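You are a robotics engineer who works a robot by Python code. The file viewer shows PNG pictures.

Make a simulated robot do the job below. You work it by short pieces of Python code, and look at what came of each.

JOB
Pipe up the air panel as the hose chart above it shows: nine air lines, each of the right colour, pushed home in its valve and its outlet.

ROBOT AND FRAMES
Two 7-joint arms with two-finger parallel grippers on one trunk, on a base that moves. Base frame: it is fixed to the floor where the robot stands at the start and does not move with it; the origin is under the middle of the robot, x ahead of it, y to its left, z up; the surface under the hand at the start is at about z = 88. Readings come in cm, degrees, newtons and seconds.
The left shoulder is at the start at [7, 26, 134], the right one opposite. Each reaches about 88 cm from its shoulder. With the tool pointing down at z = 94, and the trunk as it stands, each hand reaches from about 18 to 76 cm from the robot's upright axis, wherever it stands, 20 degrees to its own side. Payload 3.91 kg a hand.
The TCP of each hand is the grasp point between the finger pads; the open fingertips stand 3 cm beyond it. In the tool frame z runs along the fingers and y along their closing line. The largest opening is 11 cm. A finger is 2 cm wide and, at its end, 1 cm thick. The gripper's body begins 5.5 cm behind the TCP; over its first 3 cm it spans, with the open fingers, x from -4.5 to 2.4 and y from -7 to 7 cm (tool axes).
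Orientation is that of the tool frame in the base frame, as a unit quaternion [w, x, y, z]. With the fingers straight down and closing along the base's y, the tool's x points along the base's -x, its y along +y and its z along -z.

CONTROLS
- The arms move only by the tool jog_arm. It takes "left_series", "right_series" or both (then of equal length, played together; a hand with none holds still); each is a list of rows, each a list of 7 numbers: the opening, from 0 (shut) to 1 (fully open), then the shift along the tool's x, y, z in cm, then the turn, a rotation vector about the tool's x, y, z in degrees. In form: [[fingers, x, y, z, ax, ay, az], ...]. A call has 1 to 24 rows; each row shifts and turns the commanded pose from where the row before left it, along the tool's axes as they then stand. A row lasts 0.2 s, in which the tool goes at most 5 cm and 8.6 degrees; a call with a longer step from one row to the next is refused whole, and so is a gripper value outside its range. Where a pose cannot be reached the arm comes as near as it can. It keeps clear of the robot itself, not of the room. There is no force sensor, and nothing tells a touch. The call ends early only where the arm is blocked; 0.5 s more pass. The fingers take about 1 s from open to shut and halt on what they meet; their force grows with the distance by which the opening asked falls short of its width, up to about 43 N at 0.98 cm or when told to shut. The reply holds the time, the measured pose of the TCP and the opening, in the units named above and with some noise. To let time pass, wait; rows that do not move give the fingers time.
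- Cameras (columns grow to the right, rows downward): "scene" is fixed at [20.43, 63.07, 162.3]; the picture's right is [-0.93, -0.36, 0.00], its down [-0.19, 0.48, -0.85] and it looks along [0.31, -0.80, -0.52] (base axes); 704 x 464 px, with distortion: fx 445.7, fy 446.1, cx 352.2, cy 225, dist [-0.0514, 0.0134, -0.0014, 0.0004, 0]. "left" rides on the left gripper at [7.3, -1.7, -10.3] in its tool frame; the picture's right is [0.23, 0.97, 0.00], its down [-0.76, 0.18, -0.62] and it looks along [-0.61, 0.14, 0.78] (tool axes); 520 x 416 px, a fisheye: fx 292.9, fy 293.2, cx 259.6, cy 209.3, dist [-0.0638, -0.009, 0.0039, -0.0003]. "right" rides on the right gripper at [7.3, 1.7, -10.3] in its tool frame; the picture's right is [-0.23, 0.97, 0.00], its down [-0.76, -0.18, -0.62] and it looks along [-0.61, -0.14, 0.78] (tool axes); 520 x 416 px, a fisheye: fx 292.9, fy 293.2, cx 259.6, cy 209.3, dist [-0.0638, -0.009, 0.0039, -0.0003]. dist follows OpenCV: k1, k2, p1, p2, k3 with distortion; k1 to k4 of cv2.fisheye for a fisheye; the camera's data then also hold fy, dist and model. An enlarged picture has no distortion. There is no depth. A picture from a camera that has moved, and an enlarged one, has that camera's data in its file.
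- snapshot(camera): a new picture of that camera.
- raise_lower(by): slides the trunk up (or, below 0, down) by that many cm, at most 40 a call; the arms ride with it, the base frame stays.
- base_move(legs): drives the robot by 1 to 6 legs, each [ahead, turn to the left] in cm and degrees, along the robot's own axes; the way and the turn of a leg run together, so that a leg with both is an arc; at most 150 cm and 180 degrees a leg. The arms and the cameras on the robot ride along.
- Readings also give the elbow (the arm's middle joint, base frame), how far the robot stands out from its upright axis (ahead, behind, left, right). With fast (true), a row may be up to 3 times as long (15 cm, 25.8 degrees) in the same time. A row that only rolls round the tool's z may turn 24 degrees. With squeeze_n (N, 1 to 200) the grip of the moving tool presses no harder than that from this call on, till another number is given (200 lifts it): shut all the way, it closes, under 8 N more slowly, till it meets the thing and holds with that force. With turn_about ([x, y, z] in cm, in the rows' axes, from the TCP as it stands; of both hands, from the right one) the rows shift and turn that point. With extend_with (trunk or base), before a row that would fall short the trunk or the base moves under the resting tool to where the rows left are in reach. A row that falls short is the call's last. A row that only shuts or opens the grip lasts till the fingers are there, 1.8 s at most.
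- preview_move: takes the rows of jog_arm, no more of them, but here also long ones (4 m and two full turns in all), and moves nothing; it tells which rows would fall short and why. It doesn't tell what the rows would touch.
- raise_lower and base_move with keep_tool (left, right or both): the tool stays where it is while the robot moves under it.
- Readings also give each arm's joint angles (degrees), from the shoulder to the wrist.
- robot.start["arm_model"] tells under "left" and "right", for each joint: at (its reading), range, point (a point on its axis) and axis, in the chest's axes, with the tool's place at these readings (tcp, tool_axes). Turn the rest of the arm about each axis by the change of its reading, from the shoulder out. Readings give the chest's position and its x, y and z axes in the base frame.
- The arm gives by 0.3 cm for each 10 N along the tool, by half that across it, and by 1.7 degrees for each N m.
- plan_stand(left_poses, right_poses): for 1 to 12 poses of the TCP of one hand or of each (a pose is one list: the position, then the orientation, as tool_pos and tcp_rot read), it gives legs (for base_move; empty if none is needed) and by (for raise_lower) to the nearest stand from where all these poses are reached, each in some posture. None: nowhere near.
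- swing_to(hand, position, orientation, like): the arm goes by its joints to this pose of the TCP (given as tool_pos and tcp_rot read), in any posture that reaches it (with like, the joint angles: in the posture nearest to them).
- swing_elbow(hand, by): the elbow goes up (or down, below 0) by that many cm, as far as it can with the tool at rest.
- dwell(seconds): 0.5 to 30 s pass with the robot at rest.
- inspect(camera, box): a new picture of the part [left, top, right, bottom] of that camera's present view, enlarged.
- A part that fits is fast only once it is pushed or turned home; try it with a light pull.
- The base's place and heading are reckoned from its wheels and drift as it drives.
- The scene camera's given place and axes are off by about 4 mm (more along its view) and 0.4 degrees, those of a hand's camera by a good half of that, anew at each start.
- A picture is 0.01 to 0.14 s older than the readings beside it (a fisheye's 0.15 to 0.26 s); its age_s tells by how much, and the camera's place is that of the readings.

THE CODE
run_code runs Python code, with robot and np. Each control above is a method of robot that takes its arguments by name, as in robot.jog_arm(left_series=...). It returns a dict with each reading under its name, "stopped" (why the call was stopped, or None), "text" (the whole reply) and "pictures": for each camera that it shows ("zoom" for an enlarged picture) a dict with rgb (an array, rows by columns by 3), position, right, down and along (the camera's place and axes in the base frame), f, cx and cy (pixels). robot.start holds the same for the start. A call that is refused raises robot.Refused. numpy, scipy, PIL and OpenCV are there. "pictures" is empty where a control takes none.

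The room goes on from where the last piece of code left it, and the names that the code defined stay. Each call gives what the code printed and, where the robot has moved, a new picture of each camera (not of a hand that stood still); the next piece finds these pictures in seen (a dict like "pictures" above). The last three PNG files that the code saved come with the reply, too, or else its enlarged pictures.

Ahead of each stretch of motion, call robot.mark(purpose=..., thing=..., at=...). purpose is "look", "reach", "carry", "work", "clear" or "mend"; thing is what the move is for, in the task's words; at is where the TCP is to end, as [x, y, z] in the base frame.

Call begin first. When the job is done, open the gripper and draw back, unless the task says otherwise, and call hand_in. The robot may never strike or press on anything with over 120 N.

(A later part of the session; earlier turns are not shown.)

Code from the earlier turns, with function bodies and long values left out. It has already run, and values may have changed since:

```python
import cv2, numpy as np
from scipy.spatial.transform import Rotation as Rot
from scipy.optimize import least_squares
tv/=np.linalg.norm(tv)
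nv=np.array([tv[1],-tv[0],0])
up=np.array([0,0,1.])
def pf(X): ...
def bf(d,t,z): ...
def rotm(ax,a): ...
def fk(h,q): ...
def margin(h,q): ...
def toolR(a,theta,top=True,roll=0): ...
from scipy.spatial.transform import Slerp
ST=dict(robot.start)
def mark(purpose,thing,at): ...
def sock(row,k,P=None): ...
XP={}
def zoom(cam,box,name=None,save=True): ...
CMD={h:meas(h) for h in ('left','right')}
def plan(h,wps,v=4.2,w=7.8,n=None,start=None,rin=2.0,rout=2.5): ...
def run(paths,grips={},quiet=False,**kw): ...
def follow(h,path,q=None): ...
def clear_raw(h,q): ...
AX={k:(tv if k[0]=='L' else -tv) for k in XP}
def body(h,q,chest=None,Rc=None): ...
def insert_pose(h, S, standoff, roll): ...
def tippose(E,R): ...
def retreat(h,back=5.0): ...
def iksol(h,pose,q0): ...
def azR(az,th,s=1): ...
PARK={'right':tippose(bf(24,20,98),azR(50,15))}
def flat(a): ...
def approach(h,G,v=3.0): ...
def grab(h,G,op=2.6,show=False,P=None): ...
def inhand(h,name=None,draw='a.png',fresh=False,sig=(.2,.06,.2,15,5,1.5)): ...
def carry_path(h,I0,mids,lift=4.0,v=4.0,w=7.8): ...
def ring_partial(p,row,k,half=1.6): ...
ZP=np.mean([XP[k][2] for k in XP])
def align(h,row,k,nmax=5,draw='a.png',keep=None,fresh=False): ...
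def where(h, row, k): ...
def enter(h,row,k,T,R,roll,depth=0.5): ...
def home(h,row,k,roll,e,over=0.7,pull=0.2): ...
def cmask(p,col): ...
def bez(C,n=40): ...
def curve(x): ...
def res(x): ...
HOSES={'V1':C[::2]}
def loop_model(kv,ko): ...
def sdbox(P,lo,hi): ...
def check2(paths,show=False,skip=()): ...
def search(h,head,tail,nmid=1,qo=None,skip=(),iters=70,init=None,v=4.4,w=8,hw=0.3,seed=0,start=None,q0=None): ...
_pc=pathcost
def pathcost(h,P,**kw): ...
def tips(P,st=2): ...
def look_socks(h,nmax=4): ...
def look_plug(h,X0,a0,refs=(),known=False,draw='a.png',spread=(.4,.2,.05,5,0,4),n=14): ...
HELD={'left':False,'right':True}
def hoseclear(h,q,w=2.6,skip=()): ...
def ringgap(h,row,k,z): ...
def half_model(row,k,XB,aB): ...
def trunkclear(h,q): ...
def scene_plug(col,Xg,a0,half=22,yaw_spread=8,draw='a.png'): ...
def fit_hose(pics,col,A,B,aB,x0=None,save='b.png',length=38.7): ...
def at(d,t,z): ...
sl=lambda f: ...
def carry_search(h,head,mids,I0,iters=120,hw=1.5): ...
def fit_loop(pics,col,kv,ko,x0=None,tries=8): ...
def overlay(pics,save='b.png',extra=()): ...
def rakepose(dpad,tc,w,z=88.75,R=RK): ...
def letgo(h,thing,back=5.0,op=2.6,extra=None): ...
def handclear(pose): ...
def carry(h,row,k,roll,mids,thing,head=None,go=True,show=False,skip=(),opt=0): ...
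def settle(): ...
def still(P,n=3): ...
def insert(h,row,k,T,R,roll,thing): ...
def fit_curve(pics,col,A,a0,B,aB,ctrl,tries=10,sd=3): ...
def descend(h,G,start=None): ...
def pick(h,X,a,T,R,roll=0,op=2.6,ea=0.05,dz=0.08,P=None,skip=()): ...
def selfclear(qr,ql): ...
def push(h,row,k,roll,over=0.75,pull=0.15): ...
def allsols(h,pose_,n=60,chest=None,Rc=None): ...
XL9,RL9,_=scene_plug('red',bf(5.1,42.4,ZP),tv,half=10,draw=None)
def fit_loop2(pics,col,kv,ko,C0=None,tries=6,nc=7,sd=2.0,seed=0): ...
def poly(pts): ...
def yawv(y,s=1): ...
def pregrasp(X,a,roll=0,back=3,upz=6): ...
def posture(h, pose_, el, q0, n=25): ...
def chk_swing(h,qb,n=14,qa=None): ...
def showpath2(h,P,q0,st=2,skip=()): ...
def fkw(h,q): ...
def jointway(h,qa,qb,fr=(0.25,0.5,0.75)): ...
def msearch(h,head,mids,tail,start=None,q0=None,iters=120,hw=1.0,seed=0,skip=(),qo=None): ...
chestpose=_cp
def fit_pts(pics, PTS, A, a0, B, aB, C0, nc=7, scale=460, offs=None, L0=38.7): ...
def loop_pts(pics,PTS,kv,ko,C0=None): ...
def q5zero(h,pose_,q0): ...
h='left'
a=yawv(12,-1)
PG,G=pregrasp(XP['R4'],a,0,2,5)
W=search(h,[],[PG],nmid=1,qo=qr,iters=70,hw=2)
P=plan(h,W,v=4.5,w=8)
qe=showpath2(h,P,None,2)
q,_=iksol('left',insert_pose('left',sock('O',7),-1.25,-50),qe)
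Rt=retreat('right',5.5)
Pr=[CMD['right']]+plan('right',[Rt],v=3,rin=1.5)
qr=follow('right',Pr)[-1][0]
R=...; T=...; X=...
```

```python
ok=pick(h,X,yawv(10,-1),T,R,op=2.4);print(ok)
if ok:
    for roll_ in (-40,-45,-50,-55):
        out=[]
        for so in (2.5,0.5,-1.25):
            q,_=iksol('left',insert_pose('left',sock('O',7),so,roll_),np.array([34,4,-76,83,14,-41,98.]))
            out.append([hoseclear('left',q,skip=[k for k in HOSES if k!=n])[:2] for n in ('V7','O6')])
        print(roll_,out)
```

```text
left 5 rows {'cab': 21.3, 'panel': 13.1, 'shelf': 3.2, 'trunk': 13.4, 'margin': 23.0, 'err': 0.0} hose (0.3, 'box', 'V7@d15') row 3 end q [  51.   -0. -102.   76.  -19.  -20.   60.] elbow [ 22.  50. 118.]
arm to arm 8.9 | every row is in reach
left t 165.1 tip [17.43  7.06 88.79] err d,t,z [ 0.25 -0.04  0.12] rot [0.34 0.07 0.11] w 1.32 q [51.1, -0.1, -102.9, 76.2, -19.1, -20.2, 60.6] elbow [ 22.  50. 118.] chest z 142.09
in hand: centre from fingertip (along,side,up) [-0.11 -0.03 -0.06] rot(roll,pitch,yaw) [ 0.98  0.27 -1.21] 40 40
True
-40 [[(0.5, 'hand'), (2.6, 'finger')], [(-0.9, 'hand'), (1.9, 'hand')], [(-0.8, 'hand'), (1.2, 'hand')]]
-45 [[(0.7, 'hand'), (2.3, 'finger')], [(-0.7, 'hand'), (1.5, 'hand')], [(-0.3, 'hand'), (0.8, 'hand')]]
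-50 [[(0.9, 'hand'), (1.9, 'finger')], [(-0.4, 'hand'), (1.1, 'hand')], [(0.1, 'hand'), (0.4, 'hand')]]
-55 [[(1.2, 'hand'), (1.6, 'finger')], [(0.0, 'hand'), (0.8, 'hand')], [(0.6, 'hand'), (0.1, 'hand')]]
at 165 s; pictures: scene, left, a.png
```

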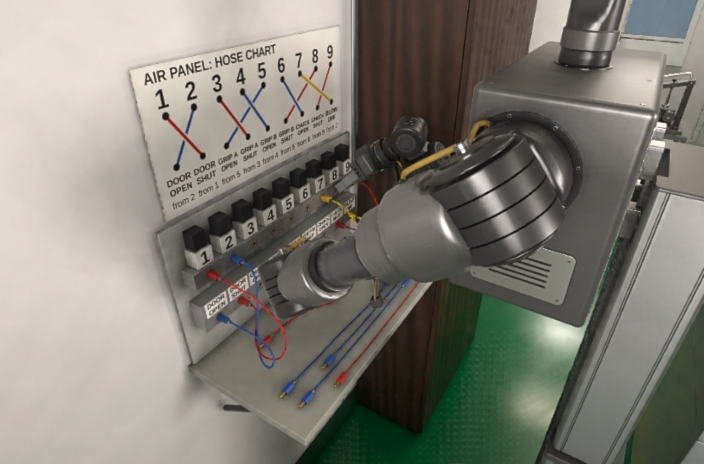

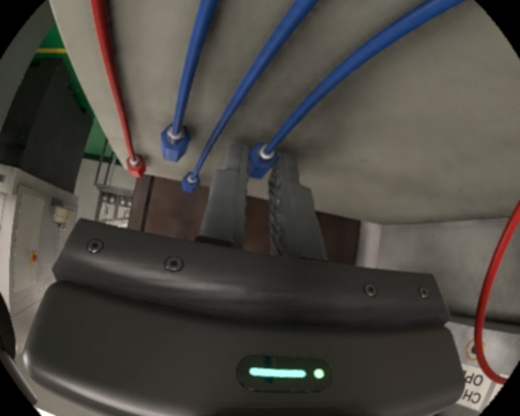

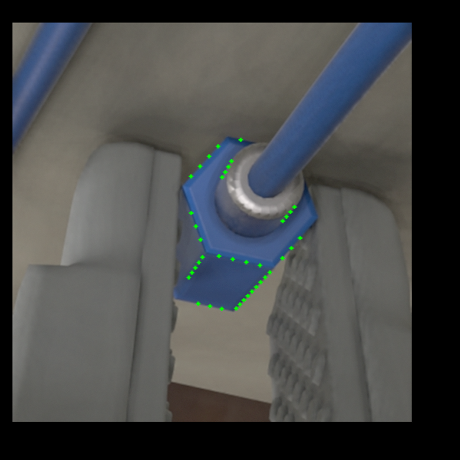

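```python
roll=-54;I0=insert_pose(h,sock('O',7),2.5,roll)
T0,R0=CMD[h];E0=T0+3*R0[:,2];SL=Slerp([0,1],Rot.from_matrix([R0,I0[1]]));slf=lambda f:SL(f).as_matrix()
Hd=tippose(E0+2.5*up+1.5*tv-0.6*nv,slf(0.05))
M=[tippose(bf(17,13,95),slf(0.45)),tippose(bf(11,14,99),slf(0.88))]
_zmin=pathcost
def pathcost2(h,P,**kw): return _pc(h,P,**kw)
pathcost=pathcost2
Wc=msearch(h,[Hd],M,[I0],iters=200,hw=4,seed=1)
pathcost=_zmin
Pc=plan(h,Wc,v=3.6);showpath2(h,Pc+[insert_pose(h,sock('O',7),-1.8,roll)],None,1)
print(check2({h:Pc+[insert_pose(h,sock('O',7),-1.8,roll)]}))
```

```text
search 6.2 [[2.0, 1.0, -0.0, -2.0, 4.0, 5.0], [-2.0, 0.0, 2.0, -4.0, 2.0, 8.0]]
0 tip [17.  8. 90.] [  51.    2. -102.   80.  -19.  -22.   62.] el [ 22.  51. 118.] cab 22.1 pan 13.5 sh 4.2 tr 14.0 m 25 e 0.00 (0.7, 'box', 'V7@d15')
1 tip [17.  9. 91.] [  50.    5. -100.   84.  -16.  -24.   65.] el [ 23.  53. 117.] cab 23.5 pan 13.8 sh 5.0 tr 14.4 m 28 e 0.00 (1.5, 'hand', 'O6@d13')
2 tip [17.  9. 92.] [ 47.   7. -98.  87. -13. -26.  67.] el [ 24.  55. 116.] cab 24.1 pan 13.9 sh 5.2 tr 14.3 m 30 e 0.00 (1.8, 'hand', 'O6@d13')
3 tip [16. 10. 92.] [ 45.   9. -96.  88. -10. -27.  70.] el [ 25.  56. 115.] cab 24.5 pan 14.0 sh 5.3 tr 14.1 m 32 e 0.00 (2.1, 'hand', 'O6@d12')
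4 tip [16. 10. 93.] [ 43.  10. -94.  89.  -7. -27.  72.] el [ 26.  57. 114.] cab 24.8 pan 14.0 sh 5.4 tr 13.7 m 33 e 0.00 (2.3, 'hand', 'O6@d11')
5 tip [15. 11. 94.] [ 41.  11. -92.  90.  -3. -28.  74.] el [ 27.  57. 113.] cab 25.1 pan 13.8 sh 5.8 tr 13.2 m 34 e 0.00 (2.1, 'finger', 'V7@d16')
6 tip [14. 11. 94.] [ 39.  11. -90.  90.   0. -29.  76.] el [ 28.  58. 113.] cab 25.2 pan 13.4 sh 6.4 tr 12.7 m 34 e 0.00 (1.7, 'finger', 'V7@d15')
7 tip [12. 11. 95.] [ 37.  11. -88.  90.   3. -30.  78.] el [ 29.  58. 112.] cab 25.1 pan 12.8 sh 7.1 tr 12.2 m 34 e 0.00 (1.6, 'finger', 'V7@d15')
8 tip [11. 11. 96.] [ 35.  11. -86.  90.   7. -31.  81.] el [ 29.  57. 111.] cab 25.0 pan 11.9 sh 8.0 tr 11.5 m 34 e 0.00 (1.7, 'finger', 'V7@d14')
9 tip [ 9. 11. 97.] [ 34.  10. -84.  89.  10. -32.  83.] el [ 30.  56. 111.] cab 24.8 pan 10.9 sh 9.0 tr 10.7 m 33 e 0.00 (1.7, 'finger', 'O6@d10')
10 tip [ 7. 11. 98.] [ 32.   8. -81.  89.  13. -34.  85.] el [ 30.  56. 110.] cab 24.7 pan 10.0 sh 9.8 tr 9.8 m 31 e 0.00 (1.8, 'finger', 'O6@d10')
11 tip [ 6. 12. 99.] [ 31.   7. -79.  88.  15. -35.  88.] el [ 31.  55. 110.] cab 24.6 pan 9.3 sh 10.1 tr 8.9 m 30 e 0.00 (1.8, 'finger', 'O6@d8')
12 tip [ 6. 12. 99.] [ 29.   6. -77.  88.  17. -37.  91.] el [ 32.  54. 109.] cab 24.5 pan 8.8 sh 10.3 tr 8.0 m 29 e 0.00 (1.5, 'hand', 'V7@d12')
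13 tip [ 5. 12. 99.] [ 28.   5. -75.  88.  19. -38.  92.] el [ 32.  54. 109.] cab 24.0 pan 8.6 sh 10.4 tr 7.4 m 28 e 0.00 (1.2, 'hand', 'V7@d12')
14 tip [ 5. 12. 99.] [ 28.   5. -75.  88.  19. -39.  93.] el [ 33.  53. 109.] cab 23.8 pan 8.5 sh 10.5 tr 7.1 m 28 e 0.00 (1.1, 'hand', 'V7@d12')
15 tip [ 1. 12. 99.] [ 32.   3. -71.  81.  12. -35.  98.] el [ 30.  52. 110.] cab 23.8 pan 4.2 sh 10.5 tr 7.7 m 26 e 0.00 (-0.0, 'hand', 'O6@d8')
left 16 rows {'cab': 22.1, 'panel': 4.2, 'shelf': 4.2, 'trunk': 7.1, 'margin': 24.9, 'err': 0.0} hose (-0.0, 'hand', 'O6@d8') row 16 end q [ 32.   3. -71.  81.  12. -35.  98.] elbow [ 30.  52. 110.]
arm to arm 5.8 | every row is in reach
True
at 165 s; pictures: scene
```

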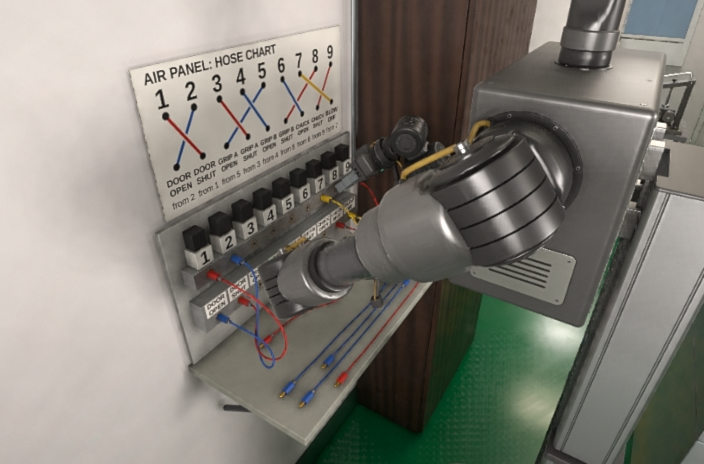

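```python
mark('carry','blue air line to outlet CHUCK OPEN',I0[0]);r=run({h:still(Pc)})
if not r.get('stopped'):
    T,R,e=align(h,'O',7)
```

```text
left t 168.8 tip [ 4.94 12.47 99.06] err d,t,z [0.1  0.01 0.01] rot [-0.03  0.14  0.06] w 1.32 q [27.5, 4.5, -73.9, 88.3, 19.1, -39.1, 92.2] elbow [ 33.  53. 109.] chest z 141.91
in hand: centre from fingertip (along,side,up) [-0.09 -0.02 -0.06] rot(roll,pitch,yaw) [ 1.6   0.2  -1.27] 39 39
['V8 0.92', 'target n=26 off(+0.00,-0.04)'] nu [-0.13 -0.11 -0.05 -0.02  0.02 -0.03] worst 0.1
tip-socket (d,t,z) [ 2.71 -0.1  -0.02] axis err (t,z) deg [-0.09  0.  ]
at 169 s; pictures: scene, left, a.png
```

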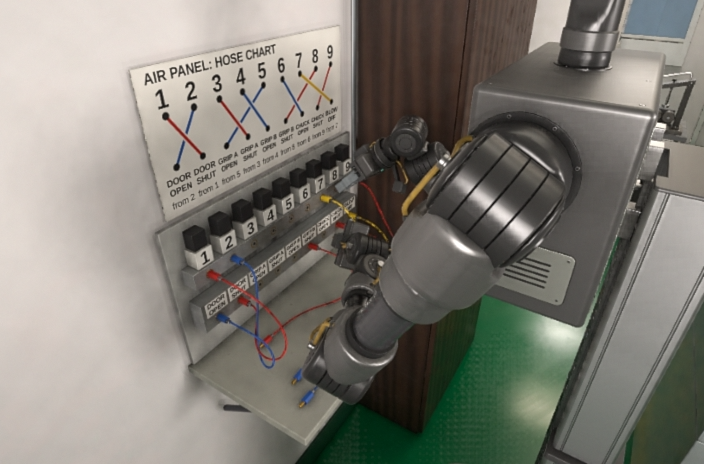

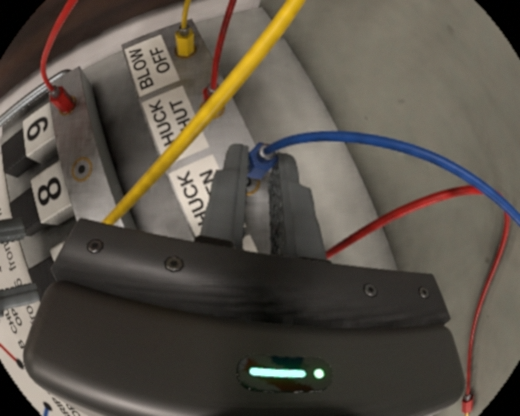

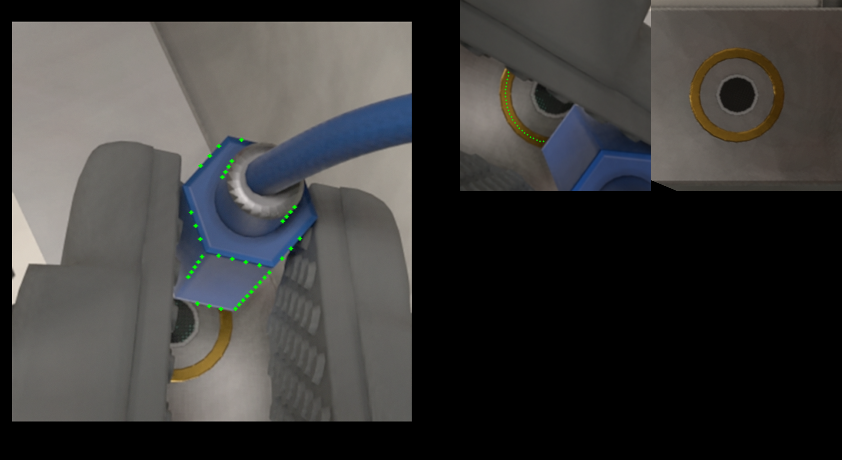

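```python
ok=insert(h,'O',7,T,R,roll,'blue air line into outlet CHUCK OPEN');print(ok)
```

```text
left t 170.5 tip [ 1.83 12.62 99.09] err d,t,z [ 0.21  0.06 -0.01] rot [ 0.16 -0.02 -0.04] w 1.32 q [29.9, 3.7, -71.4, 83.5, 14.4, -36.2, 95.8] elbow [ 32.  53. 110.] chest z 142.02
  tip-socket if no slip [-0.36  0.   -0.01] from 2 sockets
left t 172.4 tip [ 0.84 12.55 99.14] err d,t,z [-0.17 -0.05  0.02] rot [ 0.1  -0.34 -0.02] w 1.32 q [30.9, 3.5, -71.6, 82.2, 14.1, -35.8, 96.9] elbow [ 31.  53. 110.] chest z 141.88
  tip-socket if no slip [-1.48 -0.02 -0.04] from 1 sockets
  slip along -0.02 39 38 gap -0.21 gap by ring (-0.03, 28)
True
at 172 s; pictures: scene, left, a.png
```

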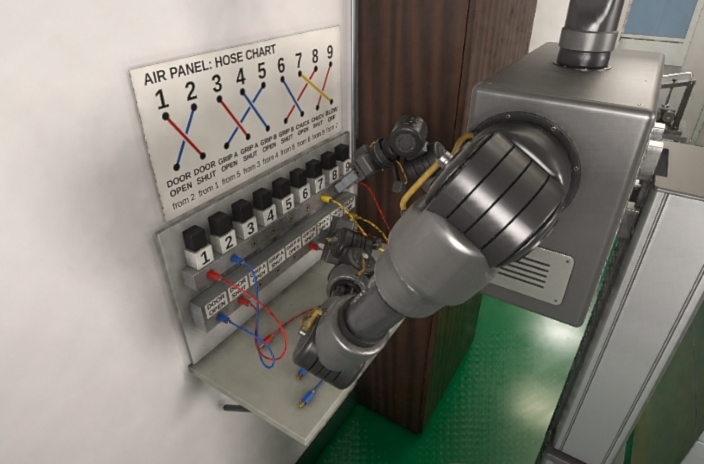

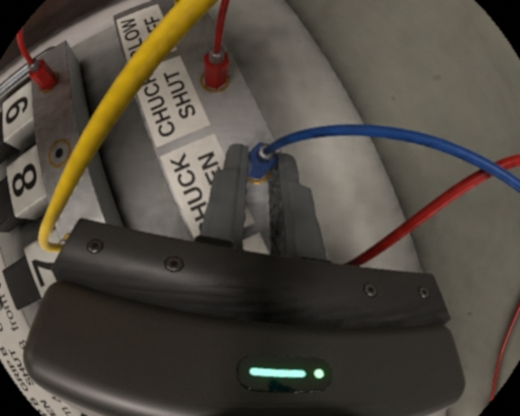

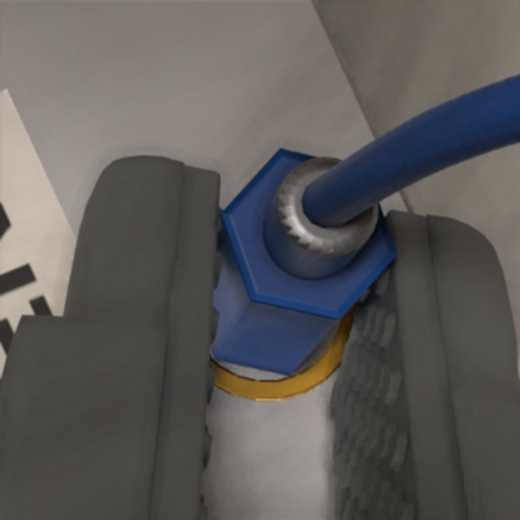

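```python
HELD[h]=False
Csc=np.array(robot.snapshot(camera='scene')['pictures']['scene']['position']);print(pf(Csc))
KEY=[bf(d,t,88.7) for d,t in ((5,42),(17,44),(20,40),(22,50),(25,42),(20,0),(22,7),(25,0),(15,20))]+[sock(r_,k) for r_ in 'VO' for k in (3,4,5,6,8)]+[bf(15,t,100) for t in (5,15,25,35)]
def occl(h,q):
    B=body(h,q);C=np.array([b[1] for b in B]);r=np.array([b[2] for b in B]);n=0
    for K in KEY:
        d=K-Csc;L=np.linalg.norm(d);d/=L;s=np.clip((C-Csc)@d,0,L);n+=bool((np.linalg.norm(C-Csc-s[:,None]*d,axis=1)<r+1).any())
    return n
HOSES['O7']=half_model('O',7,bf(17.5,45,ZP),tv)
Rt=retreat(h,5);qr=np.array(ST['right_joint angles'])
for tipp,az,th in (((27,52,103),62,14),((30,58,100),30,20),((28,60,98),10,25),((25,62,100),0,20),((33,55,97),20,10),((22,64,100),15,30),((25,66,100),30,20)):
    PLx=tippose(bf(*tipp),azR(az,th,-1));P=plan(h,[Rt,tippose(bf(20,30,106),azR(35,25,-1)),PLx]);F=follow(h,P);q=F[-1][0]
    print(tipp,az,th,q.round(0),'el',pf(body(h,q)[5][1]).round(0),'occl',occl(h,q),'err',round(max(e for _,e in F),2),'m',round(min(margin(h,q) for q,_ in F)),'trunk',round(min(trunkclear(h,q) for q,_ in F),1),min(hoseclear(h,q) for q,_ in F[3:]))
```

```text
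[ 59.97  92.4  162.3 ]
(27, 52, 103) 62 14 [  30.   76. -106.  119.   28.   21.   36.] el [ 45.  89. 131.] occl 13 err 0.0 m 9 trunk 0.9 (3.6, 'finger', 'O6@d8')
(30, 58, 100) 30 20 [   3.   71. -102.  124.   63.    4.   29.] el [ 51.  88. 127.] occl 7 err 0.0 m 6 trunk -0.3 (3.8, 'finger', 'O6@d8')
(28, 60, 98) 10 25 [ -4.  62. -94. 127.  76. -13.  24.] el [ 52.  85. 121.] occl 3 err 0.0 m 6 trunk -0.7 (3.8, 'finger', 'O6@d8')
(25, 62, 100) 0 20 [ -5.  57. -88. 128.  84. -15.  20.] el [ 53.  84. 119.] occl 4 err 0.0 m 0 trunk -0.9 (3.9, 'finger', 'O6@d8')
(33, 55, 97) 20 10 [ -9.  54. -97. 112.  79.  11.  26.] el [ 55.  82. 118.] occl 3 err 0.0 m 5 trunk -0.6 (3.7, 'finger', 'O6@d8')
(22, 64, 100) 15 30 [ 13.  75. -97. 128.  57. -21.  41.] el [ 48.  89. 129.] occl 9 err 0.0 m 5 trunk -0.3 (3.6, 'finger', 'O6@d8')
(25, 66, 100) 30 20 [  12.   79. -101.  114.   57.    9.   48.] el [ 49.  90. 132.] occl 10 err 0.0 m 7 trunk 0.5 (3.5, 'finger', 'O6@d8')
at 172 s; pictures: none, as the robot has not moved
```

```python
PLx=tippose(bf(28,58,99),azR(22,24,-1))
W=msearch(h,[Rt],[tippose(bf(19,33,104),azR(48,22,-1))],[PLx],iters=90,hw=2)
P=[CMD[h]]+plan(h,W,v=4.5,w=8,rin=1.5);qe=showpath2(h,P,None,2);print(occl(h,qe),check2({h:P}))
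```

```text
search 7.8 [[-7.0, -20.0, 5.0, 5.0, -4.0, -11.0]]
0 tip [ 1. 13. 99.] [ 31.   4. -71.  83.  13. -36.  97.] el [ 31.  53. 110.] cab 23.9 pan 4.7 sh 10.5 tr 7.7 m 27 e 0.00 (0.3, 'hand', 'O6@d9')
2 tip [  5.  15. 102.] [ 30.  10. -75.  97.  18. -44.  89.] el [ 31.  57. 110.] cab 27.2 pan 8.7 sh 13.2 tr 10.0 m 33 e 0.00 (1.2, 'finger', 'O6@d6')
4 tip [  7.  16. 103.] [ 33.  12. -82. 103.  22. -50.  75.] el [ 30.  58. 111.] cab 27.9 pan 10.9 sh 14.9 tr 10.4 m 35 e 0.00 (2.1, 'finger', 'O6@d7')
6 tip [ 11.  22. 103.] [ 34.  20. -91. 114.  39. -55.  52.] el [ 31.  63. 111.] cab 33.0 pan 14.9 sh 14.0 tr 7.4 m 30 e 0.00 (6.3, 'finger', 'O6@d9')
8 tip [ 15.  30. 103.] [ 28.  29. -95. 125.  55. -50.  30.] el [ 35.  69. 111.] cab 40.5 pan 19.1 sh 13.1 tr 2.5 m 19 e 0.00 (10.1, 'hand', 'V1@d15')
10 tip [ 19.  38. 102.] [ 21.  40. -98. 131.  62. -40.  21.] el [ 40.  75. 113.] cab 48.1 pan 23.1 sh 13.2 tr 3.4 m 13 e 0.00 (7.1, 'finger', 'V1@d16')
12 tip [ 23.  46. 101.] [  15.   52. -101.  133.   64.  -27.   20.] el [ 45.  81. 117.] cab 56.0 pan 27.2 sh 14.3 tr 7.8 m 11 e 0.00 (4.7, 'finger', 'V1@d16')
14 tip [ 26.  54. 100.] [   9.   63. -104.  130.   67.  -14.   24.] el [ 48.  86. 122.] cab 64.1 pan 31.9 sh 15.0 tr 13.8 m 14 e 0.00 (10.8, 'finger', 'V1@d17')
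16 tip [28. 58. 99.] [   7.   67. -105.  127.   69.   -8.   27.] el [ 50.  87. 124.] cab 68.0 pan 34.7 sh 16.2 tr 16.7 m 15 e 0.00 (14.0, 'finger', 'V1@d17')
left 17 rows {'cab': 23.9, 'panel': 4.7, 'shelf': 10.5, 'trunk': 2.5, 'margin': 10.8, 'err': 0.0} hose (0.3, 'hand', 'O6@d9') row 1 end q [   7.   67. -105.  127.   69.   -8.   27.] elbow [ 50.  87. 124.]
arm to arm 5.9 | every row is in reach
6 True
at 172 s; pictures: scene
```

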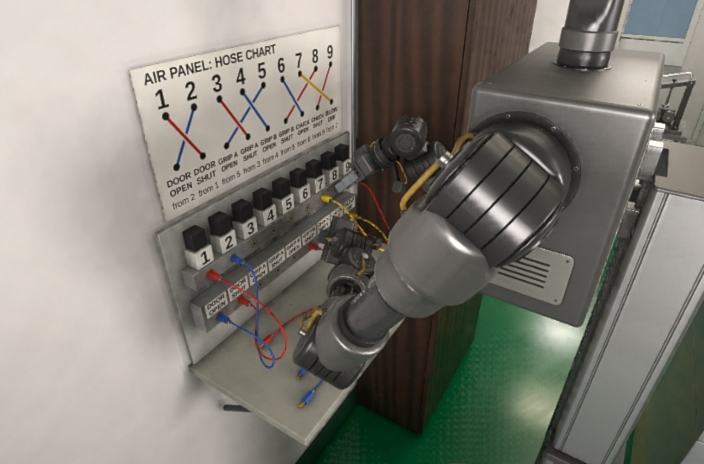

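```python
mark('clear','blue air line in outlet CHUCK OPEN',PLx[0])
r=run({'left':still(P,2)},{'left':2.3/11});PARK['left']=PLx
ps=zoom('scene',[215,170,425,420],None,False)
pl2=zoom('left',[60,0,400,230],None,False);prr=zoom('right',[0,0,420,260],None,False);pics=[ps,pl2,prr];overlay(pics)
```

```text
left t 176.8 tip [28.13 57.94 99.09] err d,t,z [ 0.13 -0.05  0.1 ] rot [ 0.27  0.05 -0.3 ] w 2.34 q [4.2, 67.3, -101.8, 127.2, 67.1, -7.4, 27.2] elbow [ 50.  87. 125.] chest z 142.1
at 177 s; pictures: scene, left, b.png
```

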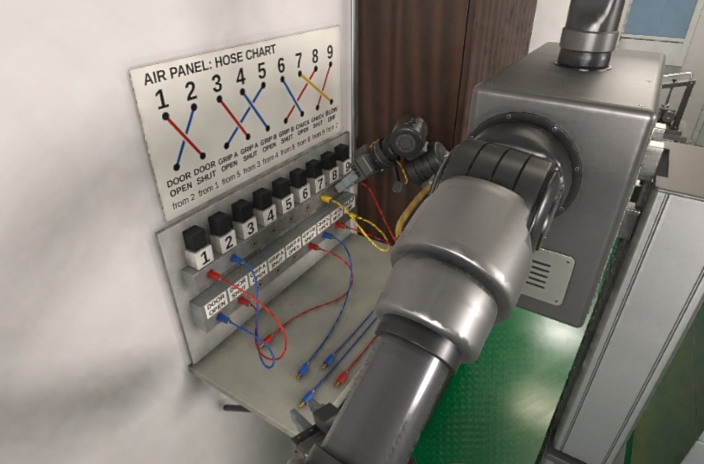

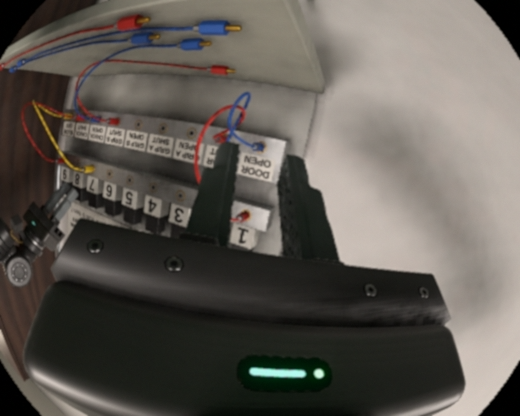

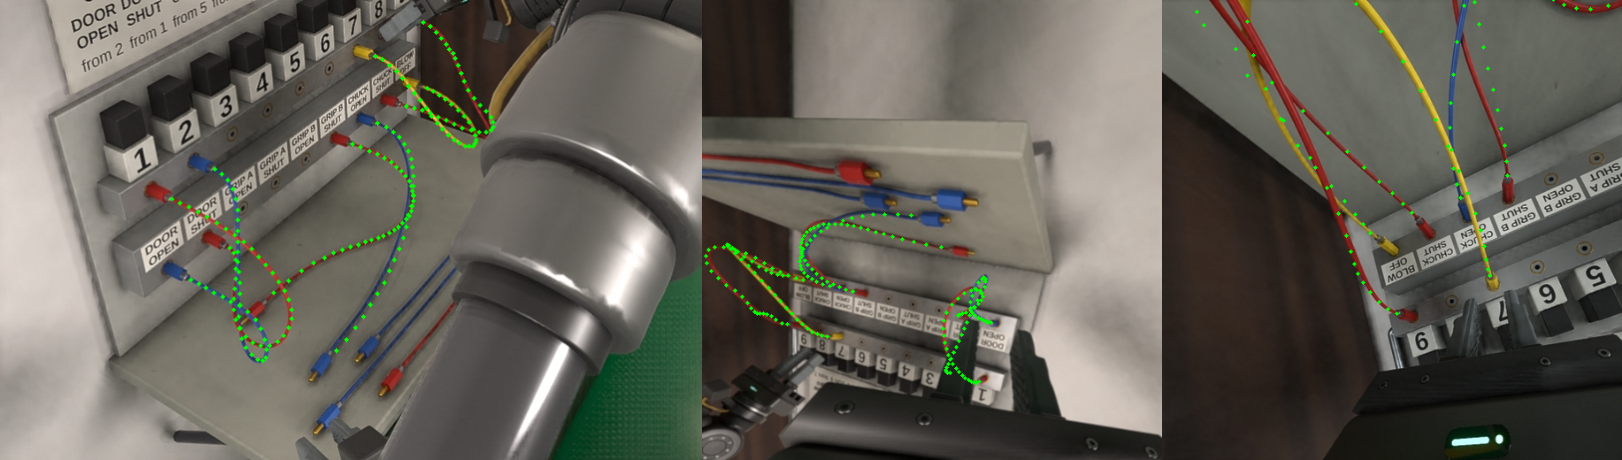

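```python
XL9n,RL9n,_=scene_plug('red',XL9,tv,half=9,draw=None)
XL4,RL4,_=scene_plug('blue',bf(17.5,46,ZP),tv,half=10,draw='a.png')
print(pf(XL9n),pf(XL9))
B=XL4-2*flat(RL4[:,0]);HOSES['O7']=fit_curve(pics,'blue',sock('O',7)-3.2*nv,-nv,B,flat(RL4[:,0]),[(13,15,95),(15,30,88.5)],tries=5,sd=1.5)
B=XL9-2*tv;HOSES['O6']=fit_curve(pics,'red',sock('O',6)-3.2*nv,-nv,B,tv,[(19,17,95),(9,22,85)],tries=6,sd=1.5)
overlay(pics)
h='right';qo=np.array(ST['left_joint angles'])
a=yawv(8);PG,G=pregrasp(XL9,a,roll=-3,back=2,upz=5);PG=(PG[0]-1.0*nv,PG[1])
M=[tippose(bf(7,22,106),toolR(yawv(70),38,False,8)),tippose(bf(7,32,99),toolR(yawv(35),42,False,0))]
W=msearch(h,[],M,[PG],iters=130,hw=2.5)
P=plan(h,W);qe=showpath2(h,P,None,1);showpath2(h,descend(h,G,PG),qe,2,skip=('O6',));print([handclear(p) for p in P[-6:]+descend(h,G,PG)])
```

```text
blob [ 5.12 42.04 88.66] fit [ 5.1  42.45 88.63] yaw(from +t toward the panel) -0.0 pitch -0.1 roll -2.9 78 67
blob [17.22 44.67 88.66] fit [17.18 44.58 88.64] yaw(from +t toward the panel) -7.5 pitch -0.4 roll 1.2 72 61
[ 5.1  42.45 88.63] [ 5.11 42.41 88.62]
blue 2.52 [[3, 12, 99], [6, 13, 98], [9, 15, 96], [12, 18, 94], [14, 21, 92], [15, 26, 90], [15, 30, 89], [16, 33, 88], [16, 36, 88], [16, 39, 89]]
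red 2.06 [[3, 19, 99], [8, 18, 98], [11, 17, 95], [12, 17, 92], [12, 19, 90], [11, 22, 89], [9, 25, 88], [7, 29, 88], [6, 32, 88], [5, 36, 89]]
search 7.6 [[6.0, -0.0, 1.0, 5.0, -6.0, -12.0], [0.0, 6.0, -7.0, -20.0, 1.0, 1.0]]
0 tip [  6.  13. 113.] [ 10.  -0. -16. 133.  -5. -95.  22.] el [ 42.   2. 105.] cab 13.0 pan 10.2 sh 15.4 tr 4.7 m 11 e 0.00 (2.7, 'finger', 'V7@d6')
1 tip [  8.  16. 111.] [  6.   1. -19. 133.  -8. -88.  25.] el [ 45.   2. 105.] cab 14.1 pan 11.7 sh 16.8 tr 4.0 m 11 e 0.00 (1.6, 'finger', 'V7@d7')
2 tip [  9.  19. 109.] [  7.  10. -29. 131. -17. -81.  40.] el [ 44.  -4. 105.] cab 11.7 pan 13.0 sh 16.6 tr 6.9 m 13 e 0.00 (3.7, 'finger', 'V7@d8')
3 tip [  9.  23. 107.] [ 19.  21. -50. 126.  -9. -76.  50.] el [ 38. -10. 108.] cab 4.5 pan 13.0 sh 15.9 tr 10.7 m 18 e 0.01 (5.9, 'hand', 'V7@d10')
4 tip [  9.  26. 104.] [ 19.  18. -51. 120. -14. -73.  47.] el [ 38.  -8. 108.] cab 4.2 pan 12.0 sh 15.1 tr 10.7 m 24 e 0.00 (5.5, 'hand', 'V7@d11')
5 tip [  8.  28. 102.] [ 21.  14. -50. 114. -21. -70.  44.] el [ 37.  -6. 108.] cab 4.0 pan 10.7 sh 14.5 tr 10.2 m 30 e 0.00 (6.7, 'hand', 'V7@d11')
6 tip [ 8. 31. 99.] [ 23.  11. -51. 106. -26. -68.  42.] el [ 35.  -4. 108.] cab 3.9 pan 9.3 sh 14.0 tr 10.0 m 34 e 0.00 (8.0, 'hand', 'V7@d10')
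7 tip [ 7. 33. 97.] [ 26.   8. -52.  99. -31. -65.  39.] el [ 34.  -2. 109.] cab 4.2 pan 7.9 sh 12.5 tr 8.9 m 31 e 0.00 (7.2, 'fore', 'V7@d11')
8 tip [ 7. 35. 95.] [ 28.   5. -52.  91. -35. -60.  36.] el [ 32.   0. 110.] cab 4.8 pan 6.5 sh 11.1 tr 8.2 m 28 e 0.00 (5.8, 'finger', 'O6@d5')
9 tip [ 6. 37. 94.] [ 31.   3. -52.  84. -40. -54.  32.] el [ 31.   2. 110.] cab 5.5 pan 5.2 sh 10.1 tr 8.0 m 26 e 0.00 (4.5, 'finger', 'O6@d5')
10 tip [ 6. 39. 93.] [ 33.   2. -50.  79. -45. -45.  30.] el [ 30.   2. 111.] cab 5.7 pan 4.1 sh 9.4 tr 8.4 m 25 e 0.00 (3.6, 'fore', 'V7@d9')
11 tip [ 6. 40. 94.] [ 35.   2. -49.  74. -50. -37.  27.] el [ 28.   3. 112.] cab 5.8 pan 3.3 sh 8.9 tr 9.0 m 25 e 0.00 (2.2, 'fore', 'V7@d8')
12 tip [ 6. 40. 94.] [ 36.   1. -48.  70. -53. -31.  24.] el [ 28.   3. 113.] cab 5.9 pan 2.7 sh 8.5 tr 9.6 m 24 e 0.00 (1.5, 'fore', 'V7@d7')
13 tip [ 6. 40. 94.] [ 37.   1. -48.  68. -54. -28.  23.] el [ 27.   3. 113.] cab 6.1 pan 2.4 sh 8.3 tr 9.8 m 24 e 0.00 (1.2, 'fore', 'V7@d7')
0 tip [ 6. 41. 93.] [ 37.   0. -48.  66. -52. -27.  21.] el [ 27.   4. 113.] cab 6.6 pan 2.2 sh 7.7 tr 9.6 m 23 e 0.00 (1.2, 'fore', 'V7@d7')
2 tip [ 5. 42. 90.] [ 38.  -3. -50.  55. -47. -23.  15.] el [ 27.   6. 114.] cab 8.7 pan 1.3 sh 4.7 tr 9.1 m 20 e 0.00 (1.5, 'fore', 'V7@d9')
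4 tip [ 5. 42. 89.] [ 39.  -4. -51.  51. -46. -20.  12.] el [ 27.   7. 114.] cab 9.5 pan 1.1 sh 3.3 tr 8.9 m 19 e 0.00 (1.5, 'fore', 'V7@d9')
[5.26, 4.14, 3.33, 2.68, 2.27, 2.11, 1.86, 1.33, 1.0, 0.88, 0.83]
at 177 s; pictures: a.png, b.png
```

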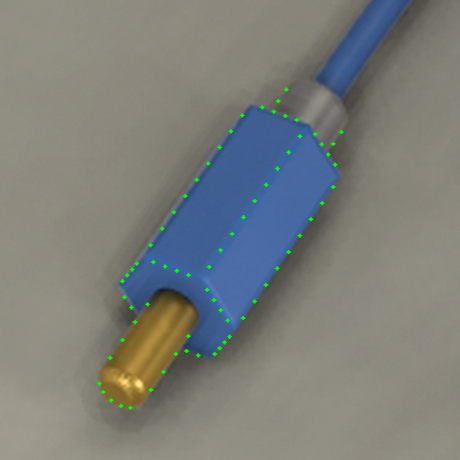

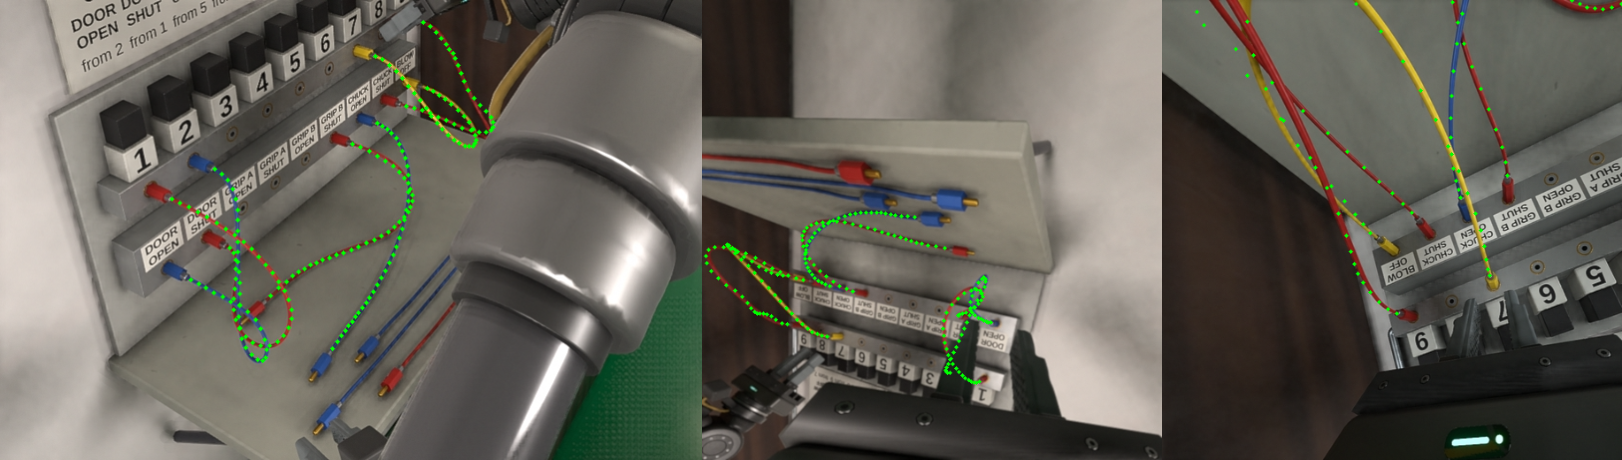

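```python
CFG=dict(cab=7.0,trunk=3.0,hose=2.0,zmin=94.0,dmin=5.0,marg=10)
def pathcost(h,P,q0=None,qo=None,skip=(),hw=0.3,**kw):
    F=follow(h,P,q0);c=0
    for j,(q,e) in enumerate(F):
        k=clear_raw(h,q)
        c+=max(0,CFG['cab']-k['cabinet'])**2*0.3+max(0,4.5-k['cabinet'])**2*2+max(0,2.0-min(k['panel'],k['wall']))**2+max(0,3-k['shelf'])**2+max(0,CFG['trunk']-trunkclear(h,q))**2*0.4+max(0,CFG['marg']-margin(h,q))**2*0.05+e*20
        if HOSES: c+=hw*max(0,CFG['hose']-hoseclear(h,q,skip=skip)[0])**2
        if qo is not None: c+=max(0,5-(selfclear(q,qo) if h=='right' else selfclear(qo,q)))**2*0.5
    Es=np.array([pf(p+3*R[:,2]) for p,R in P]);zmin=min(CFG['zmin'],Es[-1,2]-0.2);dmin=min(CFG['dmin'],Es[-1,0]-0.2)
    return c+3*(np.maximum(0,zmin-Es[1:,2])**2).sum()+3*(np.maximum(0,dmin-Es[2:,0])**2).sum()
M=[tippose(bf(7,21,107),toolR(yawv(72),36,False,8)),tippose(bf(7,32,99),toolR(yawv(40),38,False,0))]
W=msearch(h,[],M,[PG],iters=170,hw=2.5,seed=2)
P=plan(h,W);qe=showpath2(h,P,None,1);showpath2(h,descend(h,G,PG),qe,2,skip=('O6',));print([handclear(p) for p in P[-6:]+descend(h,G,PG)])
```

```text
search 10.2 [[2.0, 6.0, -1.0, 13.0, -8.0, -11.0], [1.0, 8.0, 5.0, 7.0, 0.0, -8.0]]
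0 tip [  5.  13. 113.] [ 11.  -1. -16. 132.  -5. -95.  23.] el [ 42.   3. 106.] cab 12.8 pan 9.7 sh 15.1 tr 4.6 m 12 e 0.00 (2.6, 'finger', 'V7@d5')
1 tip [  6.  16. 112.] [  9.   1. -20. 130.  -8. -88.  28.] el [ 43.   2. 105.] cab 13.5 pan 9.9 sh 15.8 tr 4.6 m 14 e 0.00 (1.5, 'finger', 'V7@d6')
2 tip [  6.  20. 110.] [ 11.   9. -30. 127.  -9. -80.  41.] el [ 42.  -3. 106.] cab 10.0 pan 10.3 sh 15.4 tr 7.0 m 17 e 0.00 (4.3, 'finger', 'V7@d7')
3 tip [  6.  24. 109.] [ 19.  17. -50. 123.   4. -73.  47.] el [ 38.  -8. 108.] cab 4.3 pan 10.7 sh 15.1 tr 10.3 m 21 e 0.00 (5.6, 'hand', 'V7@d9')
4 tip [  7.  28. 107.] [ 20.  15. -52. 119.   1. -67.  46.] el [ 37.  -6. 108.] cab 4.5 pan 10.5 sh 14.7 tr 9.4 m 25 e 0.00 (7.2, 'hand', 'V7@d9')
5 tip [  7.  31. 107.] [ 21.  12. -50. 115. -11. -63.  49.] el [ 37.  -4. 108.] cab 4.6 pan 9.8 sh 14.3 tr 9.2 m 29 e 0.00 (9.2, 'hand', 'V7@d9')
6 tip [  7.  34. 106.] [ 23.   9. -47. 110. -25. -61.  54.] el [ 35.  -2. 108.] cab 4.4 pan 8.8 sh 14.1 tr 9.1 m 32 e 0.00 (7.5, 'finger', 'V2@d6')
7 tip [  7.  37. 105.] [ 26.   7. -46. 106. -35. -57.  56.] el [ 33.  -1. 109.] cab 4.3 pan 7.8 sh 14.2 tr 8.6 m 30 e 0.00 (5.7, 'finger', 'V2@d7')
8 tip [  6.  38. 104.] [ 29.   6. -46. 101. -41. -53.  55.] el [ 32.  -0. 110.] cab 4.1 pan 6.8 sh 14.7 tr 8.8 m 29 e 0.00 (4.8, 'finger', 'V2@d7')
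9 tip [  6.  39. 103.] [ 31.   5. -48.  96. -44. -47.  52.] el [ 30.  -0. 111.] cab 3.8 pan 5.8 sh 15.3 tr 9.3 m 28 e 0.00 (4.6, 'finger', 'V2@d8')
10 tip [  6.  40. 101.] [ 33.   5. -49.  90. -46. -41.  47.] el [ 29.   0. 111.] cab 3.5 pan 4.9 sh 13.8 tr 9.9 m 28 e 0.00 (4.3, 'finger', 'V1@d4')
11 tip [ 6. 40. 98.] [ 35.   5. -51.  84. -48. -35.  41.] el [ 28.   0. 112.] cab 3.5 pan 4.0 sh 12.0 tr 10.5 m 28 e 0.00 (3.2, 'finger', 'V1@d4')
12 tip [ 6. 40. 96.] [ 38.   4. -53.  77. -49. -29.  35.] el [ 27.   1. 113.] cab 3.9 pan 3.2 sh 10.1 tr 11.1 m 27 e 0.00 (2.6, 'fore', 'V7@d7')
13 tip [ 6. 40. 95.] [ 39.   3. -55.  71. -50. -25.  30.] el [ 26.   1. 114.] cab 4.5 pan 2.6 sh 8.9 tr 11.4 m 26 e 0.00 (1.9, 'fore', 'V7@d7')
14 tip [ 6. 40. 94.] [ 40.   3. -56.  69. -50. -24.  28.] el [ 26.   2. 114.] cab 4.8 pan 2.4 sh 8.3 tr 11.5 m 26 e 0.00 (1.7, 'fore', 'V7@d7')
0 tip [ 6. 41. 93.] [ 40.   2. -56.  67. -49. -23.  27.] el [ 26.   2. 114.] cab 5.4 pan 2.2 sh 7.7 tr 11.3 m 25 e 0.00 (1.7, 'fore', 'V7@d7')
2 tip [ 5. 42. 90.] [ 41.  -2. -58.  56. -45. -18.  21.] el [ 26.   5. 115.] cab 7.9 pan 1.3 sh 4.7 tr 10.4 m 21 e 0.00 (1.7, 'fore', 'V7@d9')
4 tip [ 5. 42. 89.] [ 41.  -3. -59.  52. -43. -16.  19.] el [ 26.   6. 115.] cab 8.8 pan 1.1 sh 3.3 tr 10.1 m 20 e 0.00 (1.6, 'fore', 'V7@d9')
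[4.59, 3.82, 3.15, 2.58, 2.23, 2.11, 1.86, 1.33, 1.0, 0.88, 0.83]
at 177 s; pictures: none, as the robot has not moved
```

```python
def tipik(h,E,qref,wq=None):
    chest,Rc=chestpose();wq=np.array([1,2,1.5,0.7,1,0.7,0.7]) if wq is None else wq
    def res(q):
        x,R,_,_=fk(h,q);return np.r_[(Rc@(x+3*R[:,2])+chest-E)*3,(q-qref)*wq*0.1]
    return least_squares(res,qref).x
def jtrack(h,qa,qb,track):
    # track: list of (d,t,z,fraction of the joint move)
    return [fkw(h,tipik(h,bf(*m[:3]),qa+(qb-qa)*m[3])) for m in track]
qa=np.array(ST['right_joint angles'])
qb=posture(h,PG,np.array([31,9,112]),[30,-10,-22,66,-66,-42,8],n=15);print(qb.round(0),pf(body(h,qb)[5][1]).round(0),hoseclear(h,qb))
W=jtrack(h,qa,qb,[(6.5,19,111.5,.15),(7,26,107,.38),(7,33,101,.65),(6.5,38,96.5,.87)])+[PG]
P=plan(h,W);qe=showpath2(h,P,None,1);showpath2(h,descend(h,G,PG),qe,2,skip=('O6',))
```

```text
[ 28.  -9. -22.  66. -61. -45.   4.] [ 32.   8. 111.] (0.0, 'fore', 'V7@d8')
0 tip [  6.  13. 113.] [ 12.  -1. -16. 132.  -5. -96.  21.] el [ 41.   3. 106.] cab 12.5 pan 9.7 sh 14.9 tr 4.5 m 12 e 0.00 (2.8, 'finger', 'V7@d5')
1 tip [  6.  16. 112.] [ 11.  -1. -19. 130.  -7. -94.  19.] el [ 42.   3. 106.] cab 13.2 pan 9.9 sh 15.2 tr 4.2 m 14 e 0.00 (2.0, 'finger', 'V7@d6')
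2 tip [  6.  19. 111.] [ 10.  -2. -22. 128.  -9. -91.  16.] el [ 42.   4. 105.] cab 14.0 pan 10.0 sh 15.5 tr 3.7 m 16 e 0.00 (3.9, 'finger', 'V7@d6')
3 tip [  7.  22. 109.] [  9.  -3. -24. 125. -11. -87.  11.] el [ 43.   4. 105.] cab 15.0 pan 9.9 sh 15.9 tr 3.1 m 19 e 0.00 (6.0, 'finger', 'V7@d7')
4 tip [  7.  25. 108.] [  7.  -5. -24. 121. -13. -83.   4.] el [ 44.   6. 105.] cab 16.9 pan 9.5 sh 16.5 tr 2.3 m 18 e 0.00 (5.9, 'hand', 'V7@d8')
5 tip [  7.  27. 106.] [  5. -10. -20. 117. -18. -79.  -5.] el [ 45.   9. 105.] cab 19.9 pan 9.0 sh 17.7 tr 1.2 m 13 e 0.00 (6.4, 'hand', 'V7@d8')
6 tip [  7.  30. 104.] [  4. -16. -15. 113. -25. -76. -13.] el [ 46.  12. 106.] cab 21.8 pan 8.3 sh 17.9 tr 0.3 m 7 e 0.00 (7.4, 'hand', 'V7@d8')
7 tip [  7.  32. 102.] [  4. -20.  -9. 107. -33. -74. -19.] el [ 46.  15. 107.] cab 22.6 pan 7.5 sh 16.0 tr -0.6 m 3 e 0.00 (7.4, 'stalk', 'V7@d12')
8 tip [  7.  34. 100.] [  6. -23.  -4. 100. -42. -72. -22.] el [ 45.  16. 108.] cab 23.1 pan 6.5 sh 14.2 tr -1.5 m 0 e 0.00 (6.9, 'stalk', 'V7@d12')
9 tip [ 7. 36. 98.] [ 10. -23.  -1.  91. -52. -70. -20.] el [ 42.  16. 108.] cab 22.7 pan 5.2 sh 12.4 tr -2.0 m 0 e 0.00 (5.3, 'fore', 'V7@d11')
10 tip [ 6. 38. 96.] [ 15. -23.   2.  80. -57. -68. -21.] el [ 39.  16. 109.] cab 21.9 pan 3.8 sh 10.5 tr -1.9 m 0 e 0.00 (2.8, 'fore', 'V7@d11')
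11 tip [ 6. 40. 95.] [ 20. -23.   4.  71. -59. -66. -22.] el [ 37.  16. 110.] cab 20.8 pan 2.8 sh 9.0 tr -0.8 m 0 e 0.00 (1.6, 'fore', 'V7@d11')
12 tip [ 6. 40. 94.] [ 21. -23.   4.  66. -59. -65. -23.] el [ 36.  16. 111.] cab 20.4 pan 2.4 sh 8.3 tr -0.2 m 0 e 0.00 (1.4, 'fore', 'V7@d11')
0 tip [ 6. 41. 93.] [ 22. -22.   3.  64. -56. -63. -24.] el [ 36.  15. 111.] cab 20.0 pan 2.2 sh 7.7 tr 0.0 m 1 e 0.00 (1.7, 'fore', 'V7@d11')
2 tip [ 5. 42. 90.] [ 24. -21.  -2.  55. -47. -56. -31.] el [ 34.  15. 111.] cab 18.9 pan 1.3 sh 4.7 tr 1.1 m 2 e 0.00 (2.8, 'fore', 'V7@d11')
4 tip [ 5. 42. 89.] [ 25. -20.  -3.  51. -44. -53. -33.] el [ 34.  14. 111.] cab 18.5 pan 1.1 sh 3.3 tr 1.6 m 3 e 0.00 (3.1, 'fore', 'V7@d12')
at 177 s; pictures: none, as the robot has not moved
```

```python
Wj=jtrack(h,qa,qb,[(6.5,19,111.5,.15),(7,26,107,.38),(7,33,101,.65),(6.5,38,96.5,.87)])
def rolled(p,ang,ax=None):
    E=p[0]+3*p[1][:,2];ax=flat(p[1][:,2]) if ax is None else ax
    return tippose(E,rotm(ax,np.radians(ang))@p[1])
best=None
for k1 in (0,-2,-4,-6):
  for k2 in (0,-3,-6,-9):
    W=[rolled(p,an) for p,an in zip(Wj,(k1,(k1+k2)/2,k2,k2/2))]+[PG]
    P=plan(h,W);F=follow(h,P);el=np.array([pf(body(h,q)[5][1]) for q,e in F])
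    c=pathcost(h,P,hw=1,qo=qo);print(k1,k2,round(c,1),'elbow t',el[:,1].min().round(0),el[:,1].max().round(0),el[-1].round(0),end=' | ')
    if best is None or c<best[0]:best=(c,W)
W=best[1];print()
P=plan(h,W);qe=showpath2(h,P,None,1);showpath2(h,descend(h,G,PG),qe,2,skip=('O6',))
```

```text
0 0 74.3 elbow t 3.0 16.0 [ 36.  16. 111.] | 0 -3 33.3 elbow t 3.0 14.0 [ 35.  14. 110.] | 0 -6 10.5 elbow t 2.0 10.0 [ 33.  10. 110.] | 0 -9 5.7 elbow t -1.0 7.0 [ 30.   7. 111.] | -2 0 60.0 elbow t 2.0 16.0 [ 36.  15. 111.] | -2 -3 19.2 elbow t 2.0 12.0 [ 34.  12. 110.] | -2 -6 7.3 elbow t 0.0 8.0 [ 31.   8. 111.] | -2 -9 5.2 elbow t -2.0 5.0 [ 29.   5. 112.] | -4 0 34.2 elbow t 1.0 13.0 [ 35.  13. 110.] | -4 -3 11.0 elbow t 0.0 10.0 [ 33.  10. 110.] | -4 -6 5.7 elbow t -1.0 6.0 [ 30.   6. 111.] | -4 -9 22.6 elbow t -4.0 4.0 [ 28.   4. 113.] | -6 0 21.0 elbow t -1.0 11.0 [ 34.  11. 110.] | -6 -3 7.3 elbow t -1.0 8.0 [ 31.   8. 111.] | -6 -6 4.2 elbow t -2.0 5.0 [ 29.   5. 112.] | -6 -9 111.1 elbow t -5.0 3.0 [ 27.   3. 113.] | 
0 tip [  5.  13. 113.] [ 12.   0. -16. 132.  -7. -97.  23.] el [ 41.   2. 106.] cab 11.7 pan 9.8 sh 14.8 tr 5.0 m 12 e 0.00 (2.9, 'finger', 'V7@d5')
1 tip [  6.  15. 113.] [ 13.   3. -21. 131. -12. -95.  27.] el [ 40.   1. 106.] cab 10.7 pan 10.0 sh 14.7 tr 6.0 m 13 e 0.00 (2.1, 'finger', 'V7@d5')
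2 tip [  6.  18. 112.] [ 14.   5. -27. 129. -17. -93.  31.] el [ 40.  -1. 106.] cab 9.3 pan 10.2 sh 14.5 tr 6.9 m 15 e 0.00 (3.0, 'finger', 'V7@d6')
3 tip [  7.  21. 110.] [ 16.   6. -32. 126. -21. -91.  32.] el [ 39.  -1. 106.] cab 8.2 pan 10.3 sh 14.3 tr 7.4 m 18 e 0.00 (5.1, 'finger', 'V7@d7')
4 tip [  7.  23. 109.] [ 17.   8. -36. 123. -24. -87.  32.] el [ 38.  -2. 107.] cab 7.4 pan 10.1 sh 14.2 tr 7.8 m 21 e 0.00 (6.8, 'hand', 'V7@d8')
5 tip [  7.  26. 107.] [ 18.   8. -39. 119. -26. -82.  31.] el [ 38.  -2. 107.] cab 6.8 pan 9.7 sh 14.1 tr 8.3 m 25 e 0.00 (6.7, 'hand', 'V7@d8')
6 tip [  7.  28. 105.] [ 19.   8. -41. 115. -28. -76.  28.] el [ 37.  -2. 107.] cab 6.4 pan 9.2 sh 14.0 tr 8.3 m 29 e 0.00 (7.5, 'hand', 'V7@d8')
7 tip [  7.  31. 103.] [ 20.   7. -42. 110. -31. -71.  25.] el [ 37.  -2. 107.] cab 6.3 pan 8.5 sh 14.0 tr 8.0 m 30 e 0.00 (8.5, 'stalk', 'V7@d12')
8 tip [  7.  33. 101.] [ 21.   6. -41. 105. -36. -64.  22.] el [ 36.  -1. 108.] cab 6.5 pan 7.6 sh 13.9 tr 7.4 m 29 e 0.00 (7.8, 'stalk', 'V7@d12')
9 tip [ 7. 35. 99.] [ 22.   4. -40.  98. -42. -57.  20.] el [ 35.   0. 108.] cab 6.6 pan 6.5 sh 13.6 tr 6.9 m 27 e 0.00 (6.3, 'fore', 'V7@d10')
10 tip [ 7. 37. 97.] [ 25.   2. -39.  90. -48. -50.  19.] el [ 33.   2. 109.] cab 6.6 pan 5.2 sh 11.9 tr 6.7 m 25 e 0.00 (4.0, 'fore', 'V7@d9')
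11 tip [ 6. 39. 96.] [ 29.   0. -38.  79. -53. -42.  17.] el [ 31.   3. 110.] cab 7.1 pan 3.8 sh 10.1 tr 6.8 m 23 e 0.00 (1.8, 'fore', 'V7@d8')
12 tip [ 6. 40. 94.] [ 32.  -2. -37.  71. -57. -37.  16.] el [ 30.   4. 111.] cab 7.9 pan 2.8 sh 8.8 tr 7.1 m 21 e 0.00 (0.8, 'fore', 'V7@d8')
13 tip [ 6. 40. 94.] [ 33.  -3. -37.  67. -58. -35.  15.] el [ 29.   5. 112.] cab 8.3 pan 2.4 sh 8.3 tr 7.3 m 20 e 0.00 (0.5, 'fore', 'V7@d8')
0 tip [ 6. 41. 93.] [ 33.  -3. -38.  65. -56. -34.  13.] el [ 29.   5. 112.] cab 8.7 pan 2.2 sh 7.7 tr 7.3 m 20 e 0.00 (0.6, 'fore', 'V7@d8')
2 tip [ 5. 42. 90.] [ 35.  -6. -40.  54. -50. -29.   6.] el [ 28.   7. 113.] cab 10.3 pan 1.3 sh 4.7 tr 7.2 m 17 e 0.00 (1.4, 'fore', 'V7@d10')
4 tip [ 5. 42. 89.] [ 35.  -7. -40.  50. -48. -27.   4.] el [ 28.   8. 113.] cab 10.9 pan 1.1 sh 3.3 tr 7.2 m 16 e 0.00 (1.4, 'fore', 'V7@d10')
at 177 s; pictures: none, as the robot has not moved
```

```python
k1,k2=-2,-6.5
W=[rolled(p,an) for p,an in zip(Wj,(k1,(k1+k2)/2,k2,k2/2))]+[PG];P=plan(h,W,v=4.0)
if check2({h:P}):
    mark('reach','free plug of the red air line from GRIP B SHUT',PG[0])
    r=run({h:still(P)},{h:2.6/11})
    if not r.get('stopped'):
        print(clear_raw(h,np.array(ST[h+'_joint angles'])))
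        XP['L4']=XL4;AX['L4']=flat(RL4[:,0])
        X,Rp,T,R=look_plug(h,XL9,tv,refs=('L4','L2'),known=True)
```

```text
right 14 rows {'cab': 9.7, 'panel': 2.4, 'shelf': 8.3, 'trunk': 3.5, 'margin': 12.3, 'err': 0.0} hose (0.1, 'fore', 'V7@d8') row 14 end q [ 29.  -8. -25.  66. -61. -43.   6.] elbow [ 31.   8. 111.]
arm to arm 25.5 | every row is in reach
right t 180.5 tip [ 6.44 40.49 93.84] err d,t,z [ 0.04  0.06 -0.03] rot [-0.16  0.07 -0.21] w 2.63 q [29.7, -6.5, -28.0, 66.5, -60.5, -41.1, 8.6] elbow [ 30.   7. 111.] chest z 142.03
{'cabinet': 10.555253298700308, 'wall': 5.5813005569625425, 'panel': 2.481300556962543, 'shelf': 8.441060083892898}
refs 1 2 nu [-0.05 -0.01 -0.06 -0.06  0.01  0.01] worst 0.7 | plug [ 5.11 42.41 88.62] yaw(from +t toward the panel) 0.2 pitch -0.1 roll 0.8 66 60 | tool-cmd [ 0.02  0.08 -0.08]
at 180 s; pictures: scene, right, a.png
```

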